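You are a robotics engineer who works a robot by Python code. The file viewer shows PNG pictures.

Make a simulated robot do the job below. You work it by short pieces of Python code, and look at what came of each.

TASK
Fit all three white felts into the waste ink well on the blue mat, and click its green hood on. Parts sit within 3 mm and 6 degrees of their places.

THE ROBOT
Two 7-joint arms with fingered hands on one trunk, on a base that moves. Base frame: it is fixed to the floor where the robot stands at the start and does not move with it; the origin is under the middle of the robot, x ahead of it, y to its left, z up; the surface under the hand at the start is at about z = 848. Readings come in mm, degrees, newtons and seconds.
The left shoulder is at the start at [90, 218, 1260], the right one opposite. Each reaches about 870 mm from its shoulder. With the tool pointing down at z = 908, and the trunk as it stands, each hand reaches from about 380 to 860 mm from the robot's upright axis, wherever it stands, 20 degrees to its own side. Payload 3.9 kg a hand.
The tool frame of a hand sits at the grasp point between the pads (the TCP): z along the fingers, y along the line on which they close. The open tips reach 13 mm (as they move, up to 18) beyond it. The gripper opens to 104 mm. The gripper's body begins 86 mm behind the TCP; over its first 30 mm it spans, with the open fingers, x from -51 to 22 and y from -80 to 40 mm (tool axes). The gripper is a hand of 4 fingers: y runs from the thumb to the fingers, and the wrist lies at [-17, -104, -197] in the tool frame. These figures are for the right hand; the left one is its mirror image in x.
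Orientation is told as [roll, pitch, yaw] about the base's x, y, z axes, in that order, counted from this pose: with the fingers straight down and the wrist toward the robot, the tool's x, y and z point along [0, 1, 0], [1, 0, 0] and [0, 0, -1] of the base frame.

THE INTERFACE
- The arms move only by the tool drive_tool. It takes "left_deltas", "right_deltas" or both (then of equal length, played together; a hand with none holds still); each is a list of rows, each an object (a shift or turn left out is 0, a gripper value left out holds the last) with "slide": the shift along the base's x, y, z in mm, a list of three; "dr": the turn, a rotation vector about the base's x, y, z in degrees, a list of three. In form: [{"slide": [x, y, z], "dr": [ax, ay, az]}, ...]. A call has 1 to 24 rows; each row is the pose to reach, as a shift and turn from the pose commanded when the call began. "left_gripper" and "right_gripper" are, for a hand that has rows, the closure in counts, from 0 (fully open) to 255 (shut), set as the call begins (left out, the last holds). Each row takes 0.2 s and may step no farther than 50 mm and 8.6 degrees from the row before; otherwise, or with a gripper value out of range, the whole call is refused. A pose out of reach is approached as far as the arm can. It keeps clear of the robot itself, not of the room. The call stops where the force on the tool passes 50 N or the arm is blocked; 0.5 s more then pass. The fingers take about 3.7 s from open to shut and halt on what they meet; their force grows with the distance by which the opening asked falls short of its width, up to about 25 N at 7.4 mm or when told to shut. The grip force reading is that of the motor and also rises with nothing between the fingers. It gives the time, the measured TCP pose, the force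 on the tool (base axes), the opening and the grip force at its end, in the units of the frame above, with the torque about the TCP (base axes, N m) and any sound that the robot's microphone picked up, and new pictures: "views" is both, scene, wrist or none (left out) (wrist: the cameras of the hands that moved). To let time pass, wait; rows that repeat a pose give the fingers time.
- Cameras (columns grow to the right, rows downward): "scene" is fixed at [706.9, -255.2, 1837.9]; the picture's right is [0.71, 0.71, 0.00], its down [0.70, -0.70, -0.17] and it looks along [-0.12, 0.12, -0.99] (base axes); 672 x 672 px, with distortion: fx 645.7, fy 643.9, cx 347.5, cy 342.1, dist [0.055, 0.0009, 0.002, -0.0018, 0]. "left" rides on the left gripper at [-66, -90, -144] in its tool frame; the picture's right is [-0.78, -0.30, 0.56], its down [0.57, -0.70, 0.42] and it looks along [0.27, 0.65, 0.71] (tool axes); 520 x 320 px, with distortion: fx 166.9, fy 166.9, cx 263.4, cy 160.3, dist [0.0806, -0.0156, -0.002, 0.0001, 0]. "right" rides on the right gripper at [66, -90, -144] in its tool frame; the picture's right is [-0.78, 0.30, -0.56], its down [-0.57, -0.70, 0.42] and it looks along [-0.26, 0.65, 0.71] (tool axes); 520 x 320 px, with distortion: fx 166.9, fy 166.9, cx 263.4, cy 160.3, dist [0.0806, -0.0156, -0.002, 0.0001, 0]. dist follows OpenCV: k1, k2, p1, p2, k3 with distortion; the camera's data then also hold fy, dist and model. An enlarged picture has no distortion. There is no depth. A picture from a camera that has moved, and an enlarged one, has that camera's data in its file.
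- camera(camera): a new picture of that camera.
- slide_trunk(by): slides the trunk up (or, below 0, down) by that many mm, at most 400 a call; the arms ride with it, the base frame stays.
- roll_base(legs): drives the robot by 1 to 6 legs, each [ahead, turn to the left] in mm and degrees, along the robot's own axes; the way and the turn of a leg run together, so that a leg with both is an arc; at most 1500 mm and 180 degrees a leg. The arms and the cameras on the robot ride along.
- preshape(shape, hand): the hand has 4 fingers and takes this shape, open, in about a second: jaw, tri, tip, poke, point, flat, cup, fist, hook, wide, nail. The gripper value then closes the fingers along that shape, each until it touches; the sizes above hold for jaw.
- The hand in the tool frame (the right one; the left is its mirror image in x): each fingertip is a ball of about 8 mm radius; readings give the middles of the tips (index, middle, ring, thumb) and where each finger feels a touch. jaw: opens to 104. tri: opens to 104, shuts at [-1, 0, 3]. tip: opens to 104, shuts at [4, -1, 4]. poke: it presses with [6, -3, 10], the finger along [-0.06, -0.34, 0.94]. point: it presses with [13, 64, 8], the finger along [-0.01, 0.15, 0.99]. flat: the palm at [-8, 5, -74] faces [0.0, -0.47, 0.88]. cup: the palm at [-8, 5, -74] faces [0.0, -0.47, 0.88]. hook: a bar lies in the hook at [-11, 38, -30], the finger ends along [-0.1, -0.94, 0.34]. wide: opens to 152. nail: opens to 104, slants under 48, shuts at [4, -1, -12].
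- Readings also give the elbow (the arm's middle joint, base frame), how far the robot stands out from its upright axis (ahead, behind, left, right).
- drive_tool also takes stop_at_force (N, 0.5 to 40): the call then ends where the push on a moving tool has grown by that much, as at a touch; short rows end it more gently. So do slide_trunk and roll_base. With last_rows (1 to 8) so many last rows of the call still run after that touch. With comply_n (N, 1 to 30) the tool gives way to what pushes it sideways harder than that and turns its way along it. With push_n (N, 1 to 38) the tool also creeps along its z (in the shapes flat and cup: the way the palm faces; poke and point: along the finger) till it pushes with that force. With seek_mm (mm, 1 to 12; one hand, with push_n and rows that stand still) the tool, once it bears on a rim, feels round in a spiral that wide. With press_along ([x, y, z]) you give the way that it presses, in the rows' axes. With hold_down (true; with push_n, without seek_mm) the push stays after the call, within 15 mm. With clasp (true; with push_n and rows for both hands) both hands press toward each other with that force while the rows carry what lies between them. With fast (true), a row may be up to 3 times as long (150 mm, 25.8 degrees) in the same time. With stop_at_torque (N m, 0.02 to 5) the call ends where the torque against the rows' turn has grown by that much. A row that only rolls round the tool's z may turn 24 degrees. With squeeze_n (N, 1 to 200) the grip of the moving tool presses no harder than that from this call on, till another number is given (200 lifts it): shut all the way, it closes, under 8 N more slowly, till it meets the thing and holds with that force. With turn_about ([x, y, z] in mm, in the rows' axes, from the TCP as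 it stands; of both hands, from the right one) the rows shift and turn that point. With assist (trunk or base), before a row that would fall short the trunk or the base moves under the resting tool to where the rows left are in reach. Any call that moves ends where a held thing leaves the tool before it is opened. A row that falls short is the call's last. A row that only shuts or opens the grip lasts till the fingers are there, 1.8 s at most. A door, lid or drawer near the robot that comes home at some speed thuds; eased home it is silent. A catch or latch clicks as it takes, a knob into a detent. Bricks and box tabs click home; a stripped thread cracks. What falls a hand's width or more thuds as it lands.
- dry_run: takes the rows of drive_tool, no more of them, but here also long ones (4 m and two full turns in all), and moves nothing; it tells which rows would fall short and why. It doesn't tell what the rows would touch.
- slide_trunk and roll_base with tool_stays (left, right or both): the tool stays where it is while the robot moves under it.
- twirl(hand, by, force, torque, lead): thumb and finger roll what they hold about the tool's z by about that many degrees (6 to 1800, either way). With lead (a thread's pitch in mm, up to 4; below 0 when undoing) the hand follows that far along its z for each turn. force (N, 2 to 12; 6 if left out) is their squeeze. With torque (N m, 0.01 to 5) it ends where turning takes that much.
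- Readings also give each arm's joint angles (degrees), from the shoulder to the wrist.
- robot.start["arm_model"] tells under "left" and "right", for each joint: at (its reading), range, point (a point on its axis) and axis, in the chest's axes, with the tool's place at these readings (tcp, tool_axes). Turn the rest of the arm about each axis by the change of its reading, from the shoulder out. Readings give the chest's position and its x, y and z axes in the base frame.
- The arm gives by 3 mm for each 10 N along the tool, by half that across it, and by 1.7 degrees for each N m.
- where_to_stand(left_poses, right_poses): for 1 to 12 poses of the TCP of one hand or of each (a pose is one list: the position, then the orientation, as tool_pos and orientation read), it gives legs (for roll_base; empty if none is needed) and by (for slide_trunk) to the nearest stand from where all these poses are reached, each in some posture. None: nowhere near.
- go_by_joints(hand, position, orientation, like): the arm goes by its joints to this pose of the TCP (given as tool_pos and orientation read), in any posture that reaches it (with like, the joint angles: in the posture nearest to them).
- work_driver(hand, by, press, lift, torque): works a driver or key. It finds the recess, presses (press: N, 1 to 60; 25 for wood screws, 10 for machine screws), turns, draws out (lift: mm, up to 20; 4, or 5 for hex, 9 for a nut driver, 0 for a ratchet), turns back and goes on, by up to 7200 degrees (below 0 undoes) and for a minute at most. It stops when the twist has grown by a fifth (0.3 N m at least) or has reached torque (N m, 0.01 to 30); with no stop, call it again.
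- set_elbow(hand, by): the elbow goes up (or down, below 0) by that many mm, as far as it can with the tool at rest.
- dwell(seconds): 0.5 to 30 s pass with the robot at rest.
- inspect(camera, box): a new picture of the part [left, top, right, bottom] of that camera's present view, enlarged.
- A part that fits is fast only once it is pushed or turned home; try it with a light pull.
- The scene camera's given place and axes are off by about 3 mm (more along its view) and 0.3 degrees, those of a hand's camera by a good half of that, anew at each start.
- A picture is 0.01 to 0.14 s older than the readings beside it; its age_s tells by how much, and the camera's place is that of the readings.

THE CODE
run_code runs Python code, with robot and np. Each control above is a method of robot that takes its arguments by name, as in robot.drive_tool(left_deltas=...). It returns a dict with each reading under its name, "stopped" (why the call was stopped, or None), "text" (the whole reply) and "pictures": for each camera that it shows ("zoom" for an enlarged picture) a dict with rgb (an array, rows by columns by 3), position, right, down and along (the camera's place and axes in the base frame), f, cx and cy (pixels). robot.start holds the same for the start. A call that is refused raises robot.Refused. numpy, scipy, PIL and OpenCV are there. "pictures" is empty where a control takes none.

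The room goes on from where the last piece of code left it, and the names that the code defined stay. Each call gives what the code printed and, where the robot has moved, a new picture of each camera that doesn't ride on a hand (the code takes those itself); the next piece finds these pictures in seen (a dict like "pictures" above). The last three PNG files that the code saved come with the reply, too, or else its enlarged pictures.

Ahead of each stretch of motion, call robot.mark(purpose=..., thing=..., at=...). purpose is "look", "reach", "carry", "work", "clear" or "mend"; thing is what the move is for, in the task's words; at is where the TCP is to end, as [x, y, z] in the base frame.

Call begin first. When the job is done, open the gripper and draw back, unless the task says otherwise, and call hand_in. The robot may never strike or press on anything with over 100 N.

Request:
begin()

```text
The code runs in /workdir/runs/start0.
time: 0.0
left_tool_pos: [605.4, 19.6, 1125.7]
left_orientation: [0.0, 0.0, -0.1]
left_wrist_force: [0.5, 0.4, 0.4]
left_torque: [0.02, 0.02, 0.0]
left_width: 103.7
left_grip_force: 0.0
left_shape: jaw
left_fingertips: [[-12.5, 59.6, 3.4], [11.1, 60.4, 3.9], [35.0, 60.4, 0.4], [-0.2, -59.1, 1.6]]
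left_joint angles: [84.1, 48.4, -61.2, 90.8, -117.6, 81.8, -120.7]
left_elbow: [351.0, 343.4, 1287.1]
right_tool_pos: [450.8, -372.0, 1183.6]
right_orientation: [0.1, 0.0, 0.0]
right_wrist_force: [-0.6, -0.4, 0.7]
right_torque: [0.03, 0.0, -0.01]
right_width: 103.5
right_grip_force: 0.2
right_shape: jaw
right_fingertips: [[11.7, 59.0, 3.5], [-10.8, 59.5, 4.1], [-35.1, 59.0, 0.4], [0.0, -60.2, 0.8]]
right_joint angles: [16.1, 49.6, 25.3, 135.5, 58.6, -115.0, 25.6]
right_elbow: [166.8, -447.0, 1083.2]
trunk travel left (down, up): [-696.0, 244.0]
robot x, y, heading: [-0.6, 1.1, 0.1]
stands out: [683.0, 235.0, 414.0, 525.0]
chest position: [-0.4, -0.3, 1243.1]
chest axes: [[1.0, 0.0, -0.0002], [0.0, 1.0, 0.0001], [0.0002, -0.0001, 1.0]]
at 0 s; pictures: scene
```

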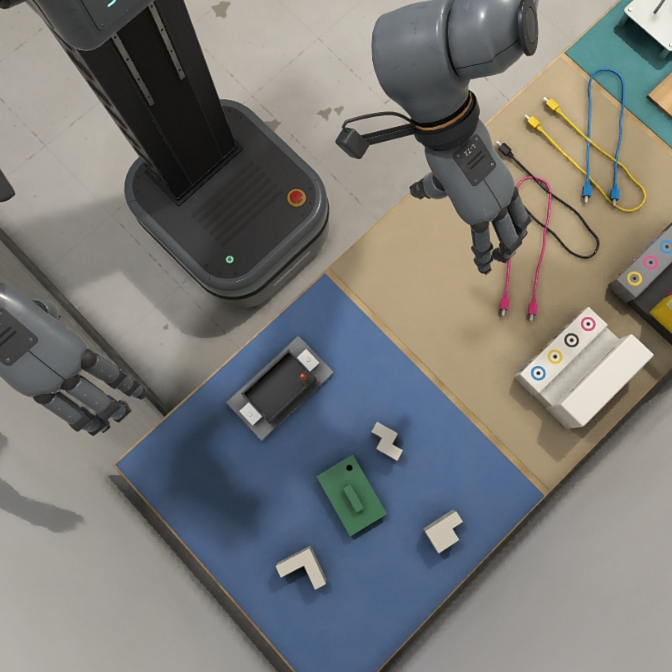

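```python
from PIL import Image
import cv2
print(robot.start.keys())
p=robot.start['pictures']['scene']
print({k:v for k,v in p.items() if k!='rgb'})
Z={}
for n,b in dict(well=[220,325,340,445],hood=[297,440,407,550],all=[200,320,480,600]).items():
    r=robot.inspect(camera='scene',box=b)
    z=r['pictures']['zoom'];Z[n]=z
    print({k:v for k,v in z.items() if k!='rgb'},z['rgb'].shape)
    Image.fromarray(z['rgb']).save(n+'.png')
```

```text
dict_keys(['stopped', 'text', 'time', 'left_tool_pos', 'left_orientation', 'left_wrist_force', 'left_torque', 'left_width', 'left_grip_force', 'left_shape', 'left_fingertips', 'left_joint angles', 'left_elbow', 'right_tool_pos', 'right_orientation', 'right_wrist_force', 'right_torque', 'right_width', 'right_grip_force', 'right_shape', 'right_fingertips', 'right_joint angles', 'right_elbow', 'trunk travel left (down, up)', 'robot x, y, heading', 'stands out', 'chest position', 'chest axes', 'pictures', 'arm_model'])
{'position': array([ 706.9, -255.2, 1837.9]), 'right': array([0.7068, 0.7074, 0.    ]), 'down': array([ 0.6971, -0.6964, -0.1705]), 'along': array([-0.1206,  0.1205, -0.9854]), 'f': 645.7, 'cx': 347.5, 'cy': 342.1, 'fy': 643.9, 'dist': array([ 0.055 ,  0.0009,  0.002 , -0.0018,  0.    ]), 'model': 'radial', 'age_s': 0.035}
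{'position': array([ 706.9, -255.2, 1837.9]), 'right': array([0.7068, 0.7074, 0.    ]), 'down': array([ 0.6971, -0.6964, -0.1705]), 'along': array([-0.1206,  0.1205, -0.9854]), 'f': 3613.8, 'cx': 712.4, 'cy': 96.0, 'age_s': 0.035} (672, 672, 3)
{'position': array([ 706.9, -255.2, 1837.9]), 'right': array([0.7068, 0.7074, 0.    ]), 'down': array([ 0.6971, -0.6964, -0.1705]), 'along': array([-0.1206,  0.1205, -0.9854]), 'f': 3952.9, 'cx': 308.1, 'cy': -597.3, 'age_s': 0.035} (672, 672, 3)
{'position': array([ 706.9, -255.2, 1837.9]), 'right': array([0.7068, 0.7074, 0.    ]), 'down': array([ 0.6971, -0.6964, -0.1705]), 'along': array([-0.1206,  0.1205, -0.9854]), 'f': 1554.1, 'cx': 353.4, 'cy': 54.7, 'age_s': 0.035} (672, 672, 3)
at 0 s; pictures: well.png, hood.png, all.png
```

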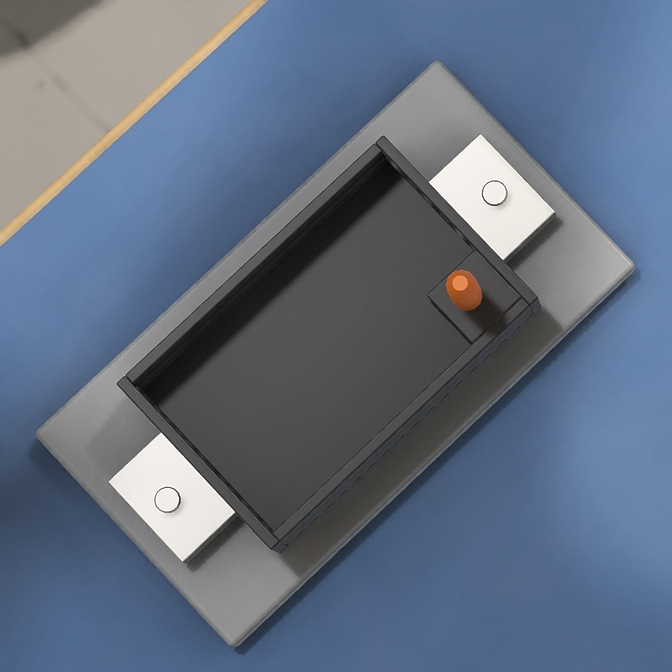

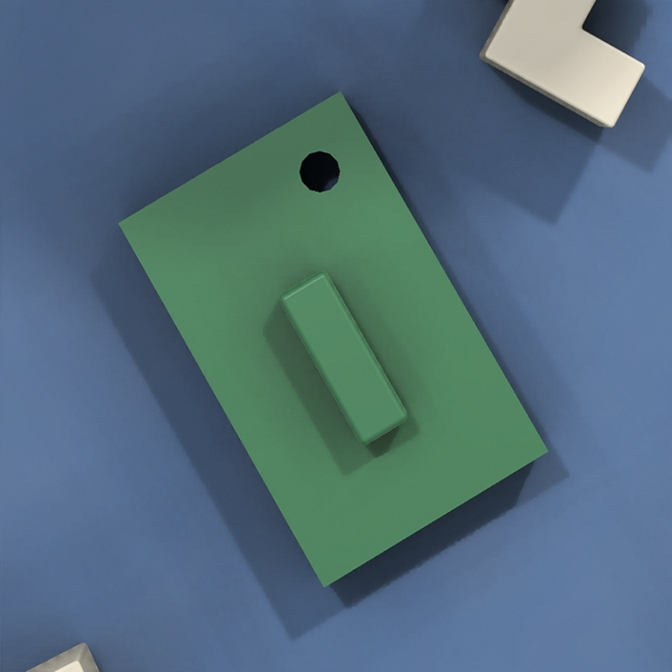

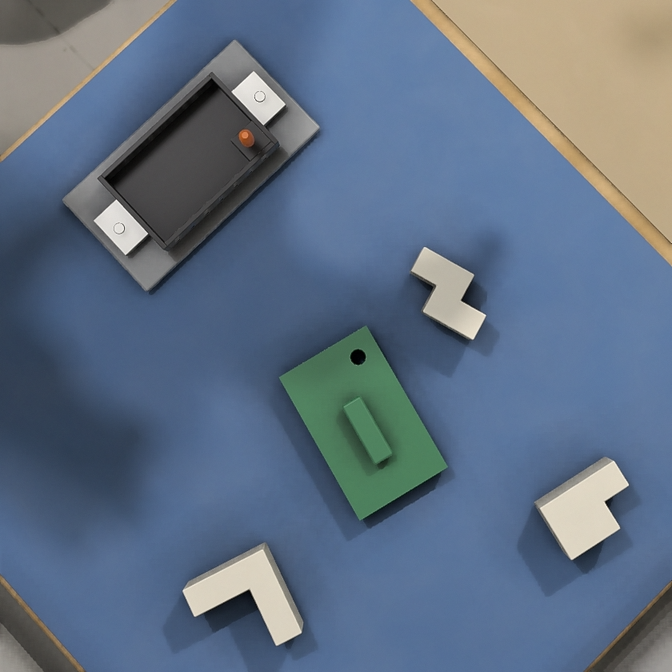

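```python
for n,b in dict(S=[357,411,417,471],P=[413,502,473,562],V=[270,537,334,601]).items():
    r=robot.inspect(camera='scene',box=b)
    z=r['pictures']['zoom'];Z[n]=z
    print({k:v for k,v in z.items() if k!='rgb'},z['rgb'].shape)
    Image.fromarray(z['rgb']).save(n+'.png')
```

```text
{'position': array([ 706.9, -255.2, 1837.9]), 'right': array([0.7068, 0.7074, 0.    ]), 'down': array([ 0.6971, -0.6964, -0.1705]), 'along': array([-0.1206,  0.1205, -0.9854]), 'f': 7232.6, 'cx': -106.3, 'cy': -771.9, 'age_s': 0.035} (672, 672, 3)
{'position': array([ 706.9, -255.2, 1837.9]), 'right': array([0.7068, 0.7074, 0.    ]), 'down': array([ 0.6971, -0.6964, -0.1705]), 'along': array([-0.1206,  0.1205, -0.9854]), 'f': 7262.2, 'cx': -732.7, 'cy': -1789.5, 'age_s': 0.035} (672, 672, 3)
{'position': array([ 706.9, -255.2, 1837.9]), 'right': array([0.7068, 0.7074, 0.    ]), 'down': array([ 0.6971, -0.6964, -0.1705]), 'along': array([-0.1206,  0.1205, -0.9854]), 'f': 6814.7, 'cx': 810.8, 'cy': -2041.9, 'age_s': 0.035} (672, 672, 3)
at 0 s; pictures: S.png, P.png, V.png
```

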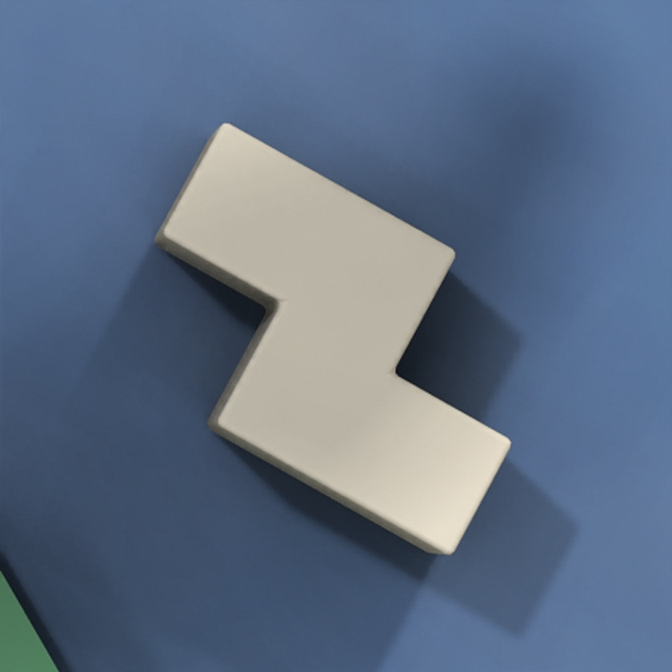

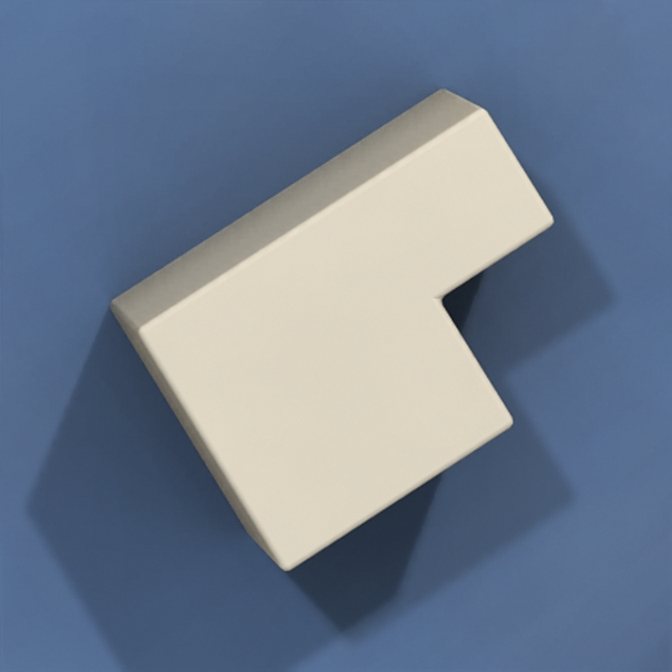

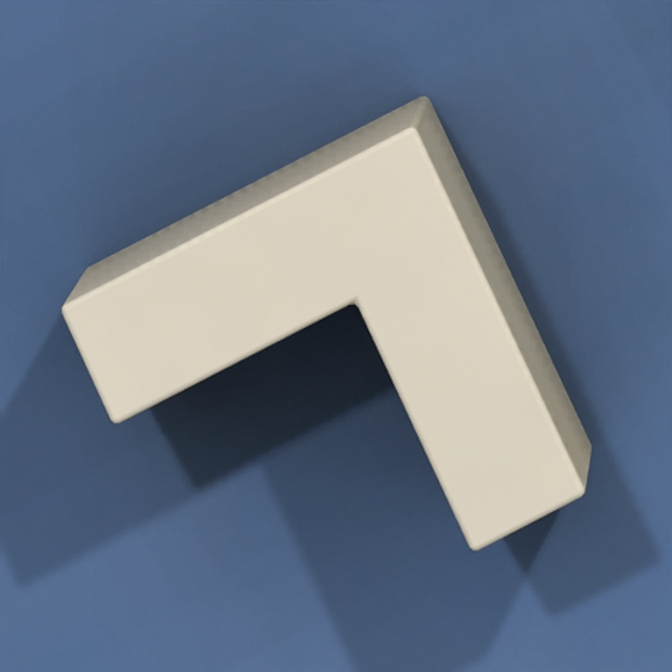

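```python
for c in ['left','right']:
    r=robot.camera(camera=c)
    z=r['pictures'][c];Z[c+'0']=z
    print({k:v for k,v in z.items() if k!='rgb'},z['rgb'].shape)
    Image.fromarray(z['rgb']).resize((1040,640),Image.LANCZOS).save(c+'.png')
print(robot.start['arm_model'])
```

```text
{'position': array([ 514.3,  -44.6, 1268.5]), 'right': array([-0.2969, -0.7748, -0.5581]), 'down': array([-0.7009,  0.5737, -0.4236]), 'along': array([ 0.6485,  0.2655, -0.7134]), 'f': 166.9, 'cx': 263.4, 'cy': 160.3, 'fy': 166.9, 'dist': array([ 0.0806, -0.0156, -0.002 ,  0.0001,  0.    ]), 'model': 'radial', 'age_s': 0.043} (320, 520, 3)
{'position': array([ 359.8, -305.3, 1325.7]), 'right': array([ 0.2982, -0.776 ,  0.5558]), 'down': array([-0.7011, -0.5732, -0.4242]), 'along': array([ 0.6477, -0.2632, -0.715 ]), 'f': 166.9, 'cx': 263.4, 'cy': 160.3, 'fy': 166.9, 'dist': array([ 0.0806, -0.0156, -0.002 ,  0.0001,  0.    ]), 'model': 'radial', 'age_s': 0.033} (320, 520, 3)
{'left': {'at': [84.09, 48.45, -61.19, 90.81, -117.59, 81.83, -120.74], 'range': [[-66.0, 170.0], [-23.0, 147.0], [-147.0, 147.0], [2.0, 144.0], [-164.0, 164.0], [-115.0, 115.0], [-172.0, 172.0]], 'point': [[69.8, 153.7, 0.1], [90.2, 217.7, 17.7], [164.0, 263.0, 23.7], [351.0, 343.5, 43.5], [430.0, 265.9, 66.4], [501.2, 37.2, 78.9], [534.3, 37.2, 35.0]], 'axis': [[0.0001, -0.9554, -0.2954], [0.1028, -0.2939, 0.9503], [-0.8503, -0.5217, -0.0694], [0.1587, -0.1285, -0.9789], [-0.4897, 0.8507, -0.1911], [0.6863, 0.5112, 0.5173], [-0.6019, 0.0, 0.7985]], 'slides': [False, False, False, False, False, False, False], 'tcp': [605.7, 20.4, -117.7], 'tool_axes': [[-0.0001, 1.0, 0.0], [1.0, 0.0001, 0.0002], [0.0002, 0.0, -1.0]]}, 'right': {'at': [16.05, 49.6, 25.31, 135.47, 58.55, -115.0, 25.62], 'range': [[-66.0, 170.0], [-23.0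, 147.0], [-147.0, 147.0], [2.0, 144.0], [-164.0, 164.0], [-115.0, 115.0], [-172.0, 172.0]], 'point': [[69.8, -153.4, 0.1], [75.5, -222.7, 0.9], [95.7, -287.9, -52.6], [167.0, -446.2, -160.9], [232.4, -423.6, -71.5], [346.0, -388.3, 136.8], [379.1, -388.3, 92.8]], 'axis': [[-0.0001, -0.9553, 0.2956], [-0.961, -0.0817, -0.2643], [0.2336, -0.7518, -0.6166], [-0.5449, -0.6264, 0.5574], [0.3982, 0.3917, 0.8294], [0.3452, -0.9018, 0.2601], [0.6019, 0.0001, -0.7986]], 'slides': [False, False, False, False, False, False, False], 'tcp': [450.4, -371.5, -59.8], 'tool_axes': [[0.0, 1.0, 0.0002], [1.0, 0.0, 0.0001], [0.0001, 0.0002, -1.0]]}}
at 0 s; pictures: left.png, right.png
```

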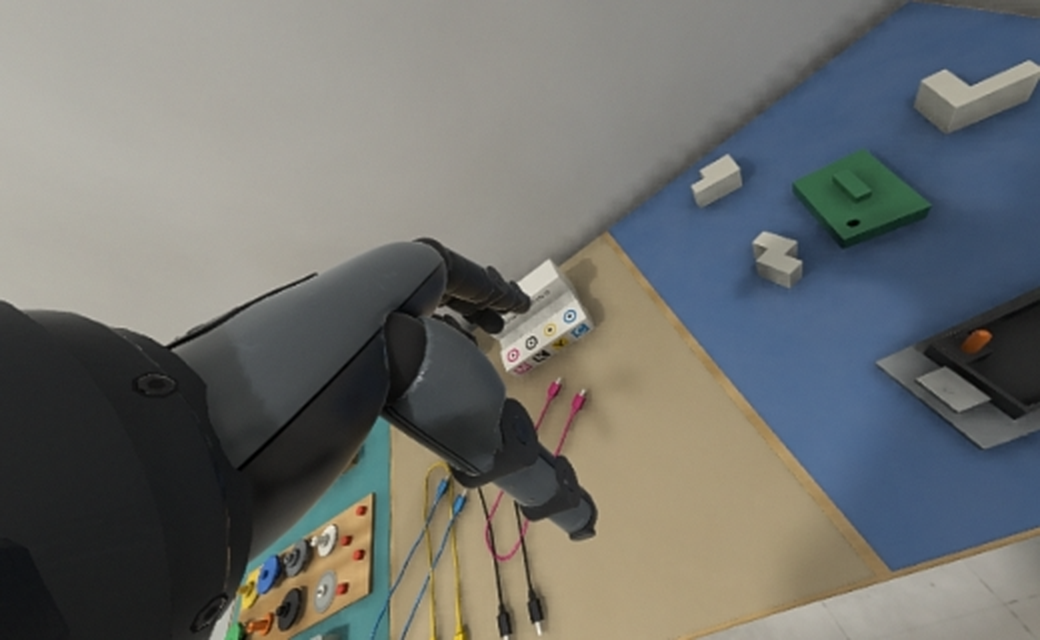

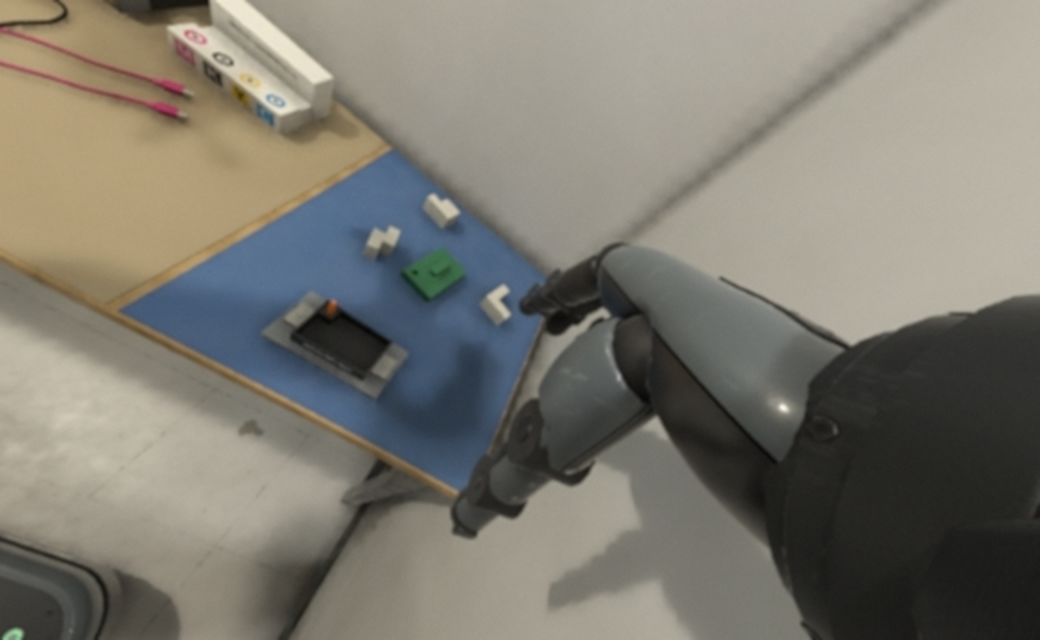

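```python
def insp(cam,b,n):
    r=robot.inspect(camera=cam,box=b)
    z=r['pictures']['zoom'];Z[n]=z
    print(n,{k:v for k,v in z.items() if k in('f','cx','cy','position')},z['rgb'].shape)
    Image.fromarray(z['rgb']).save(n+'.png')
    return z
insp('left',[430,135,520,230],'Lwell')
insp('left',[335,55,475,155],'Lhood')
insp('right',[125,130,210,210],'Rwell')
```

```text
Lwell {'position': array([ 514.3,  -44.6, 1268.5]), 'f': 600.1, 'cx': -370.5, 'cy': 84.6} (321, 520, 3)
Lhood {'position': array([ 514.3,  -44.6, 1268.5]), 'f': 555.4, 'cx': -179.8, 'cy': 335.9} (321, 520, 3)
Rwell {'position': array([ 359.8, -305.3, 1325.7]), 'f': 678.5, 'cx': 636.2, 'cy': 121.4} (321, 520, 3)
at 0 s; pictures: Lwell.png, Lhood.png, Rwell.png
```

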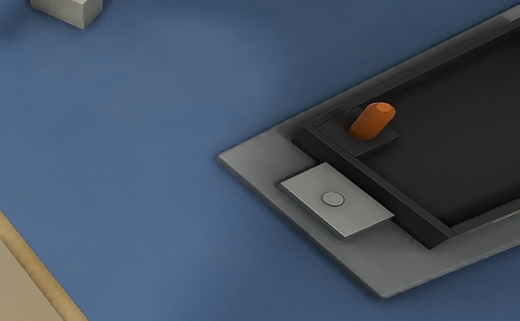

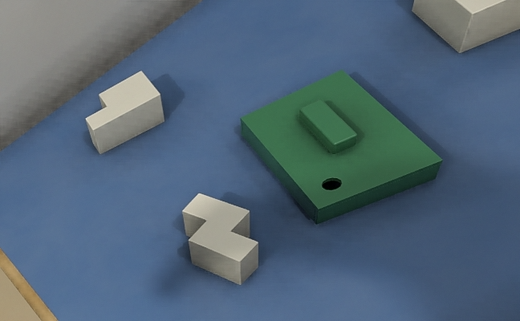

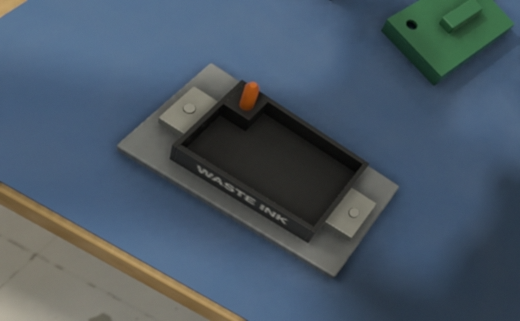

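```python
def insp(cam,b,n,s=2):
    r=robot.inspect(camera=cam,box=b)
    z=r['pictures']['zoom'];Z[n]=z
    print(n,{k:v for k,v in z.items() if k in('f','cx','cy','position')},z['rgb'].shape)
    im=Image.fromarray(z['rgb'])
    if cam=='scene': s=1
    im.resize((im.width*s,im.height*s),Image.LANCZOS).save(n+'.png')
    return z
insp('left',[385,70,475,126],'Lhood2')
insp('left',[335,70,425,150],'LPS')
insp('right',[125,140,211,202],'Rwell2')
```

```text
Lhood2 {'position': array([ 514.3,  -44.6, 1268.5]), 'f': 987.1, 'cx': -658.8, 'cy': 505.4} (321, 520, 3)
LPS {'position': array([ 514.3,  -44.6, 1268.5]), 'f': 690.5, 'cx': -199.3, 'cy': 360.1} (321, 520, 3)
Rwell2 {'position': array([ 359.8, -305.3, 1325.7]), 'f': 872.8, 'cx': 741.8, 'cy': 105.0} (321, 520, 3)
at 0 s; pictures: Lhood2.png, LPS.png, Rwell2.png
```

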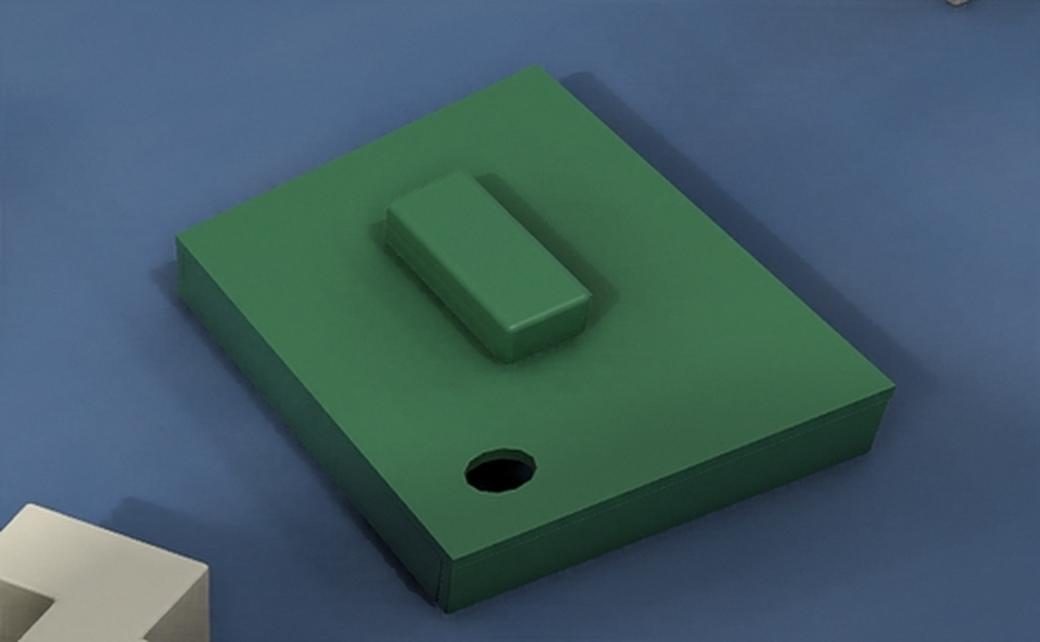

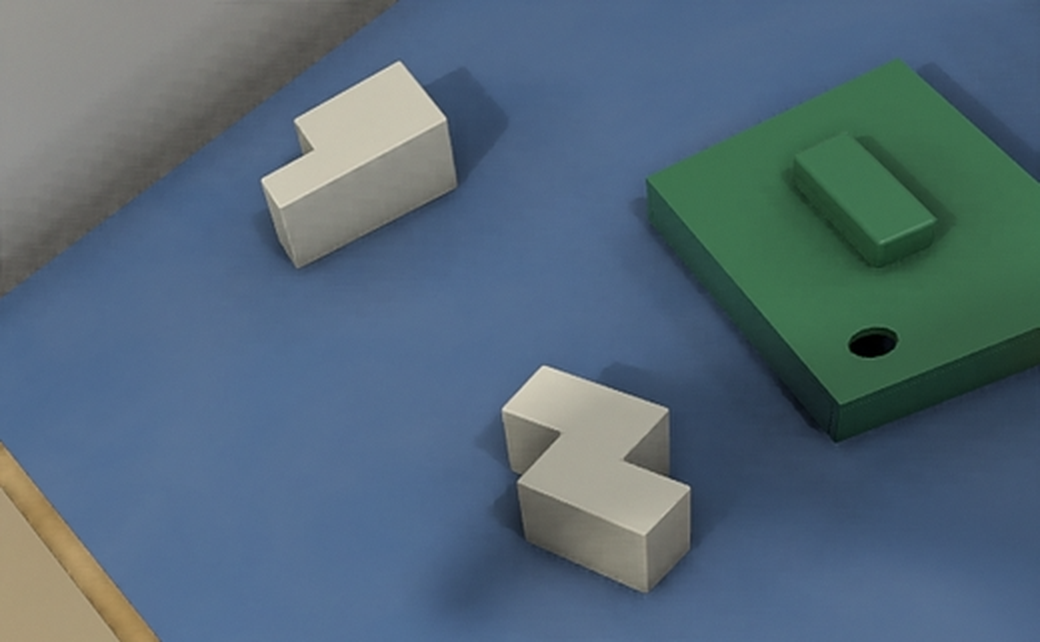

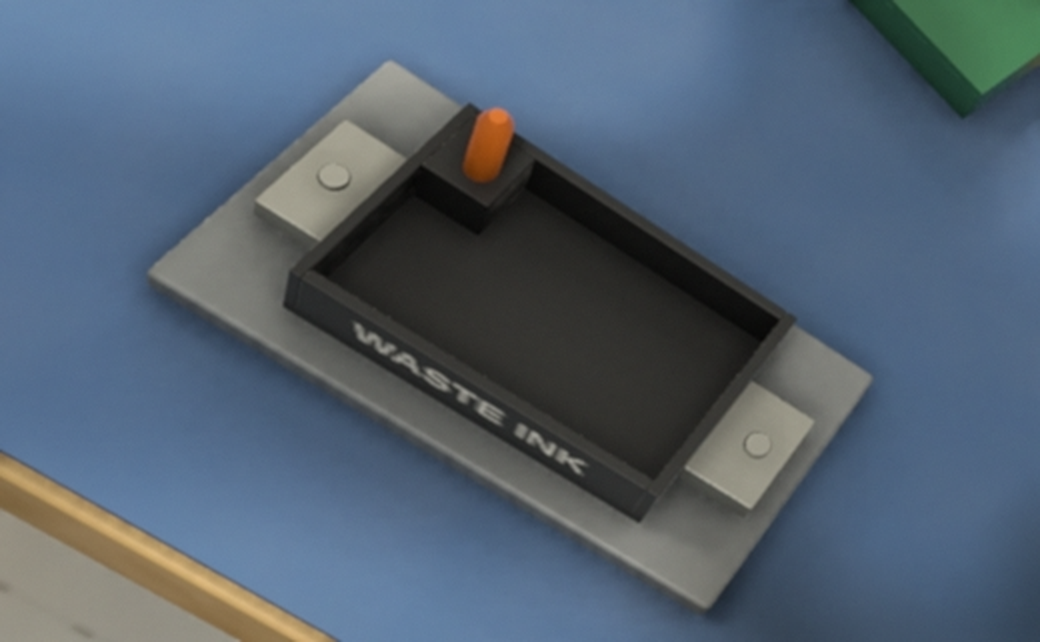

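```python
def ray(z,u,v):
    if 'dist' in z and z.get('dist') is not None:
        K=np.array([[z['f'],0,z['cx']],[0,z.get('fy',z['f']),z['cy']],[0,0,1.]])
        q=cv2.undistortPointsIter(np.array([[[u,v]]],float),K,np.array(z['dist']),None,None,(3,100,1e-9))[0,0]
    else:
        q=[(u-z['cx'])/z['f'],(v-z['cy'])/z['f']]
    d=z['along']+q[0]*z['right']+q[1]*z['down']
    return np.array(z['position'],float),d/np.linalg.norm(d)
def onz(z,u,v,h):
    o,d=ray(z,u,v);return o+d*(h-o[2])/d[2]
def tri(obs):
    A=np.zeros((3,3));b=np.zeros(3);R=[]
    for z,u,v in obs:
        o,d=ray(z,u,v);M=np.eye(3)-np.outer(d,d);A+=M;b+=M@o;R.append((o,M))
    p=np.linalg.solve(A,b)
    return p.round(1),[round(float(np.linalg.norm(M@(p-o))),1) for o,M in R]
def proj(z,P):
    P=np.atleast_2d(P)-z['position']
    x=P@z['right']/(P@z['along']);y=P@z['down']/(P@z['along'])
    if z.get('dist') is not None:
        k1,k2,p1,p2,k3=z['dist'];r2=x*x+y*y;k=1+k1*r2+k2*r2**2+k3*r2**3
        x,y=x*k+2*p1*x*y+p2*(r2+2*x*x),y*k+p1*(r2+2*y*y)+2*p2*x*y
    return np.c_[x*z['f']+z['cx'],y*z.get('fy',z['f'])+z['cy']]
np.set_printoptions(suppress=True,precision=2,linewidth=150)
h=lambda n,u,v:(Z[n],u/2,v/2)
s=lambda n,u,v:(Z[n],u,v)
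print('hood')
for a,b in [((341,92),(452,559)),((119,224),(895,386)),((325,587),(537,64)),((548,452),(176,237)),((320,172),(501,470))]:
    print(tri([s('hood',*a),h('Lhood2',*b)]))
print('handle')
for a,b in [((325,271),(511,333)),((280,298),(592,295)),((366,445),(461,170)),((408,420),(386,209))]:
    print(tri([s('hood',*a),h('Lhood2',*b)]))
print('S')
for a,b in [((224,122),(646,535)),((162,235),(691,487)),((457,252),(517,482)),((513,440),(502,409)),((451,555),(545,365)),((217,424),(669,409))]:
    print(tri([s('S',*a),h('LPS',*b)]))
print('P')
for a,b in [((485,108),(281,208)),((555,221),(261,181)),((514,424),(294,121)),((287,572),(400,61)),((139,328),(446,119))]:
    print(tri([s('P',*a),h('LPS',*b)]))
print('Pbottom')
for a,b in [((443,88),(298,268)),((110,303),(457,186))]:
    print(tri([s('P',*a),h('LPS',*b)]))
print('well')
for a,b,c in [((494,192),(333,176),(333,198)),((460,283),(497,116),(383,106)),((635,266),(390,60),(217,155)),((439,61),(148,272),(384,296)),((383,136),(291,271),(455,234)),((540,304),(470,103),(304,122))]:
    print(tri([s('well',*a),h('Rwell2',*b),s('Lwell',*c)]),tri([h('Rwell2',*b),s('Lwell',*c)]))
for a,b in [((167,498),(758,444)),((117,382),(655,497)),((276,549),(795,319))]:
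    print(tri([s('well',*a),h('Rwell2',*b)]))
```

```text
hood
(array([ 713.5, -250.4,  858.5]), [0.1, 0.1])
(array([ 697.4, -311.1,  858.8]), [0.4, 0.4])
(array([ 792.9, -335.6,  860.2]), [0.1, 0.1])
(array([ 809.1, -275.3,  859. ]), [0.4, 0.4])
(array([ 723.4, -267.7,  858.8]), [0.1, 0.1])
handle
(array([ 740.4, -283.2,  869.4]), [0.2, 0.2])
(array([ 737.3, -295.2,  870.1]), [0.1, 0.1])
(array([ 775.9, -304.9,  870. ]), [0.2, 0.2])
(array([ 779.2, -293.6,  868.1]), [0.1, 0.1])
S
(array([ 704.9, -191. ,  871.3]), [0.1, 0.1])
(array([ 709.6, -207.3,  871.2]), [0.3, 0.3])
(array([ 738.9, -181.2,  871.8]), [0.4, 0.4])
(array([ 761.1, -193.6,  872.7]), [0.3, 0.3])
(array([ 765.7, -210.1,  872.3]), [0.2, 0.2])
(array([ 732.1, -219.7,  871.9]), [0.3, 0.3])
P
(array([ 875.8, -201.1,  874. ]), [0.7, 0.7])
(array([ 892.1, -204.7,  873.5]), [1.0, 1.0])
(array([ 905.6, -226.8,  873.7]), [1.0, 1.0])
(array([ 897.4, -260.8,  874.3]), [0.6, 0.6])
(array([ 863.2, -252.4,  874.7]), [0.7, 0.7])
Pbottom
(array([ 875.7, -201.2,  842.8]), [1.1, 1.1])
(array([ 863.5, -252.7,  842.9]), [0.8, 0.8])
well
(array([ 562.3, -194.9,  859.7]), [2.3, 2.4, 0.8]) (array([ 560.7, -193.8,  863.4]), [0.7, 0.7])
(array([ 579.2, -220.5,  900.6]), [2.2, 2.6, 0.9]) (array([ 577.4, -219.2,  904. ]), [1.0, 1.0])
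(array([ 603.1, -180.9,  847.8]), [2.2, 2.5, 0.5]) (array([ 601.4, -179.8,  851.3]), [0.8, 0.8])
(array([ 523.1, -179.6,  849.5]), [2.5, 2.2, 1.4]) (array([ 521.4, -178.7,  853.6]), [0.4, 0.4])
(array([ 531.6, -206.9,  874. ]), [2.4, 2.4, 1.5]) (array([ 529.8, -206. ,  878. ]), [0.8, 0.8])
(array([ 593.7, -208.4,  871.5]), [2.8, 3.3, 1.7]) (array([ 590.7, -207. ,  876.9]), [1.3, 1.3])
(array([ 560.6, -315.4,  857.6]), [2.0, 2.0])
(array([ 530.3, -302.7,  869.1]), [2.1, 2.1])
(array([ 592.4, -303.7,  866.7]), [1.8, 1.8])
at 0 s; pictures: none, as the robot has not moved
```

```python
sc=robot.start['pictures']['scene']
for uv in [(0,232),(60,295),(160,405)]: print('base board',onz(sc,*uv,0),onz(sc,*uv,80))
for uv in [(113,466),(328,270),(547,494),(385,670),(288,670),(670,375)]: print('table',onz(sc,*uv,848))
for uv in [(285,280),(305,260),(250,305)]: print('robot base',onz(sc,*uv,250))
insp('scene',[0,200,240,440],'wall1')
insp('scene',[0,400,272,672],'wall2')
insp('right',[150,100,350,300],'wall3')
r0=Z['right0']
for uv in [(360,510),(282,635)]: print(onz(r0,uv[0]/2,uv[1]/2,0),onz(r0,uv[0]/2,uv[1]/2,80))
for uv in [(640,238),(940,5)]:
    o,d=ray(r0,uv[0]/2,uv[1]/2);print(o+d*(1010-o[0])/d[0])
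```

```text
base board [-467.47 -515.8     0.  ] [-416.35 -504.45   80.  ]
base board [-203.35 -519.3     0.  ] [-163.72 -507.8    80.  ]
base board [ 235.71 -532.06    0.  ] [ 256.22 -520.01   80.  ]
table [ 471.7  -513.59  848.  ]
table [481.57 -73.75 848.  ]
table [957.12 -86.49 848.  ]
table [ 955.8  -428.53  848.  ]
table [ 858.98 -524.96  848.  ]
table [969.22 178.14 848.  ]
robot base [287.19 -59.79 250.  ]
robot base [285.25  12.98 250.  ]
robot base [ 271.93 -167.32  250.  ]
wall1 {'position': array([ 706.9, -255.2, 1837.9]), 'f': 1809.4, 'cx': 961.9, 'cy': 398.0} (672, 672, 3)
wall2 {'position': array([ 706.9, -255.2, 1837.9]), 'f': 1617.5, 'cx': 855.6, 'cy': -142.0} (672, 672, 3)
wall3 {'position': array([ 359.8, -305.3, 1325.7]), 'f': 276.6, 'cx': 280.6, 'cy': 98.6} (321, 520, 3)
[ 489.87 -527.1     0.  ] [ 482.02 -513.72   80.  ]
[ 203.07 -519.41    0.  ] [ 212.53 -506.49   80.  ]
[1010.   -576.5  1024.14]
[1010.   -570.47 1437.29]
at 0 s; pictures: wall1.png, wall2.png, wall3.png
```

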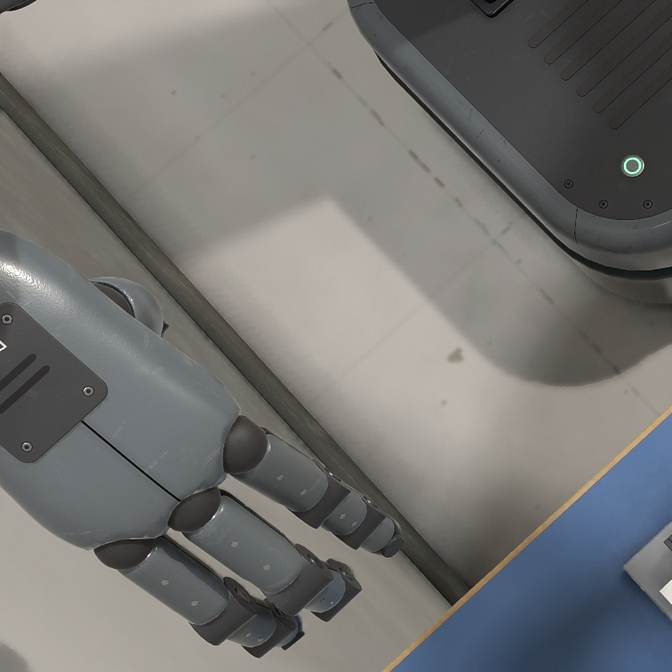

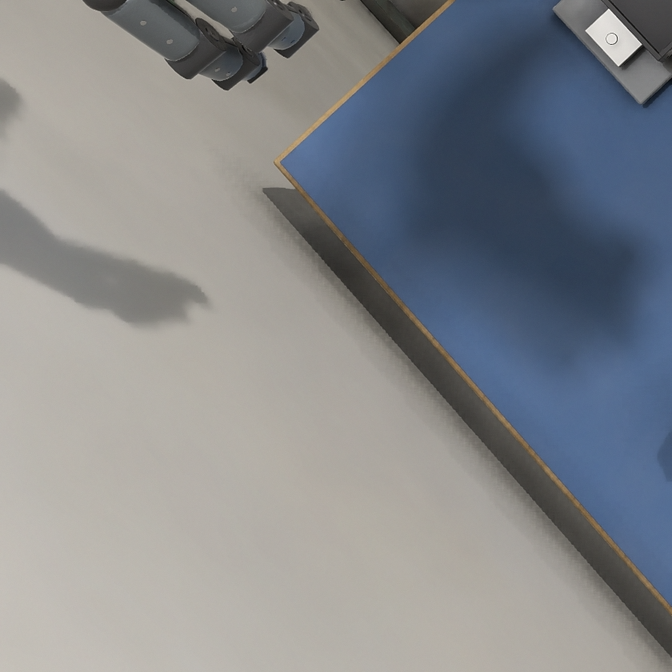

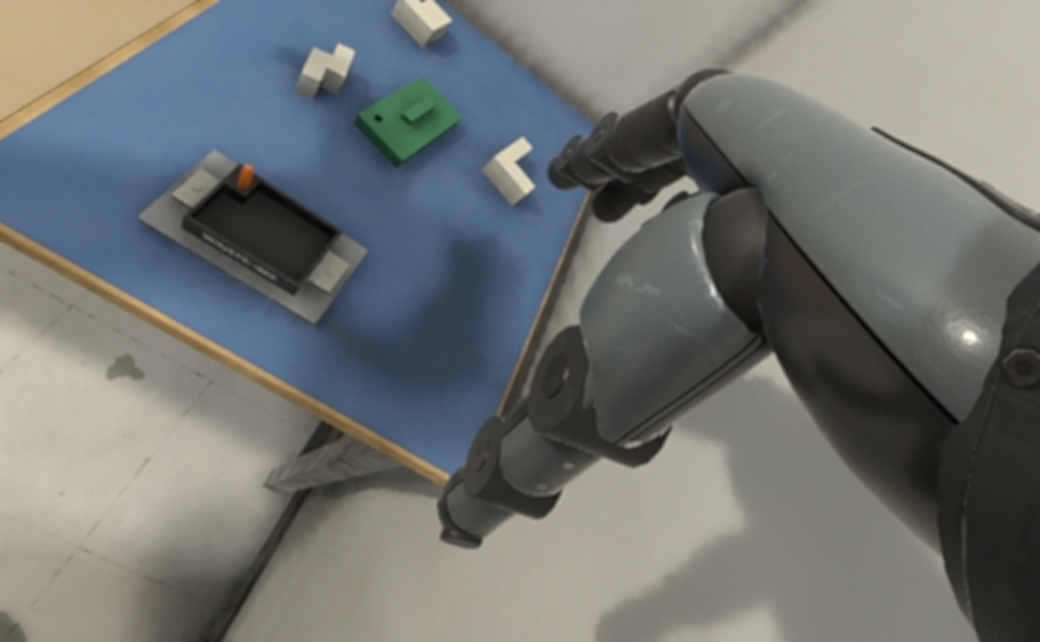

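```python
insp('left',[455,155,505,195],'Lw3')
insp('left',[470,135,520,215],'Lw4')
insp('left',[450,22,520,72],'LV')
```

```text
Lw3 {'position': array([ 514.3,  -44.6, 1268.5]), 'f': 1436.2, 'cx': -1458.5, 'cy': 39.4} (321, 520, 3)
Lw4 {'position': array([ 514.3,  -44.6, 1268.5]), 'f': 724.1, 'cx': -554.4, 'cy': 99.7} (321, 520, 3)
LV {'position': array([ 514.3,  -44.6, 1268.5]), 'f': 1147.0, 'cx': -1125.5, 'cy': 866.2} (321, 520, 3)
at 0 s; pictures: Lw3.png, Lw4.png, LV.png
```

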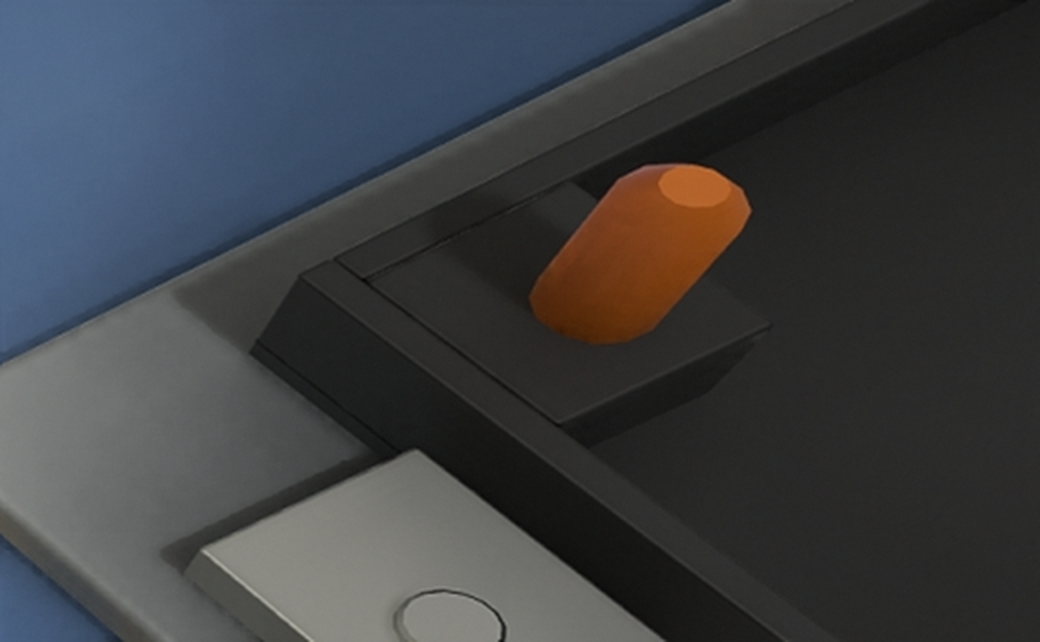

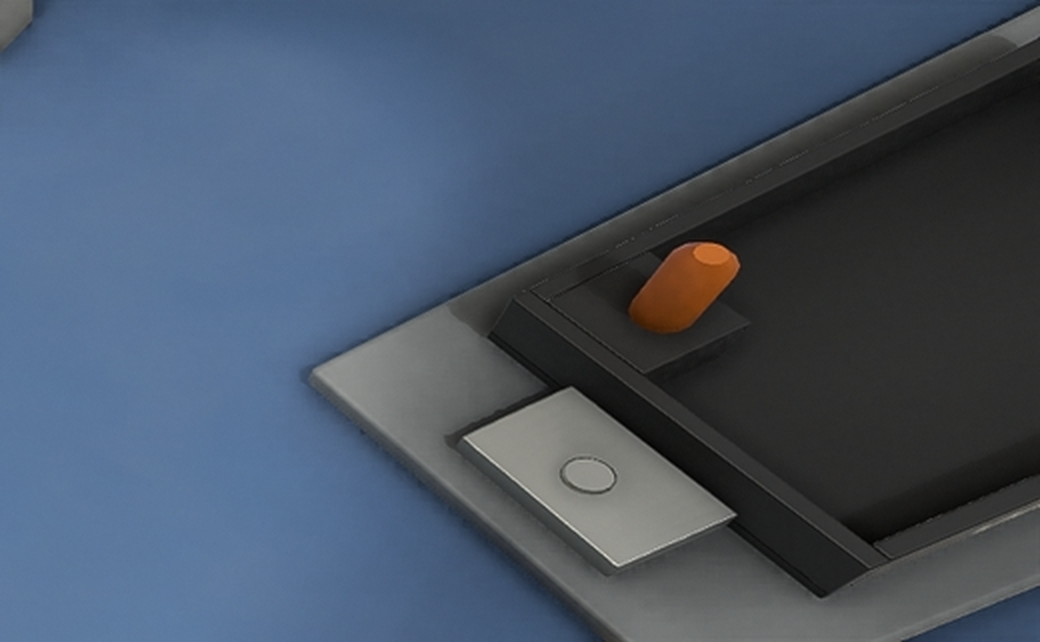

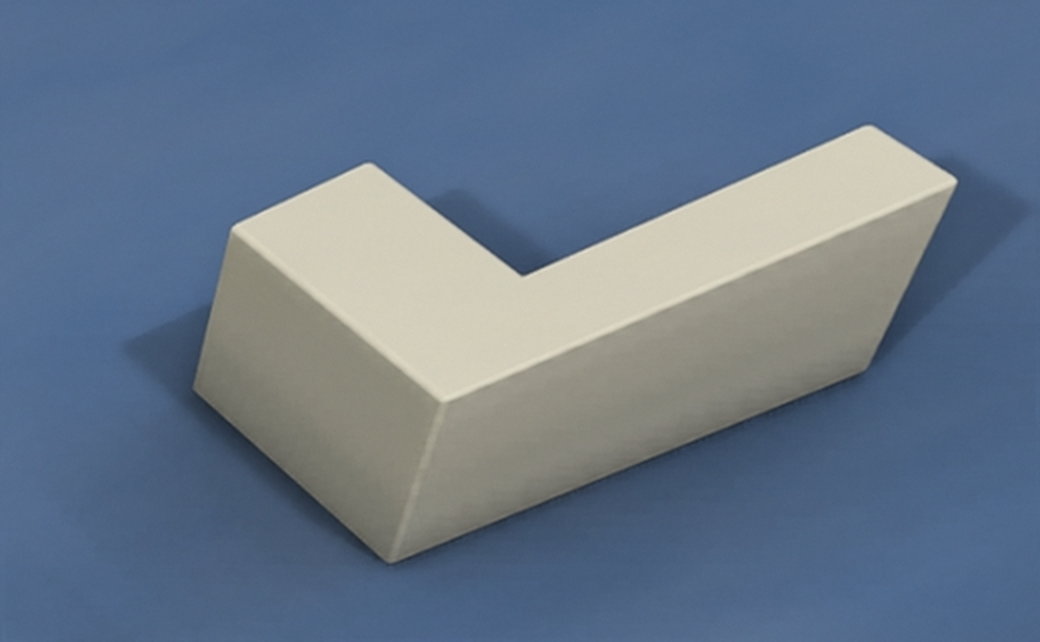

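```python
def gam(n,g=0.5,s=2,crop=None):
    a=(255*(Z[n]['rgb']/255.)**g).astype(np.uint8);im=Image.fromarray(a)
    if crop: im=im.crop(crop)
    im.resize((im.width*s,im.height*s),Image.LANCZOS).save(n+'.png')
insp('right',[142,148,200,190],'Rw3');gam('Rw3')
insp('scene',[236,344,322,430],'well2');gam('well2',0.55,2)
```

```text
Rw3 {'position': array([ 359.8, -305.3, 1325.7]), 'f': 1293.1, 'cx': 956.4, 'cy': 93.5} (321, 520, 3)
well2 {'position': array([ 706.9, -255.2, 1837.9]), 'f': 5041.5, 'cx': 869.4, 'cy': -14.7} (672, 672, 3)
at 0 s; pictures: Rw3.png, well2.png
```

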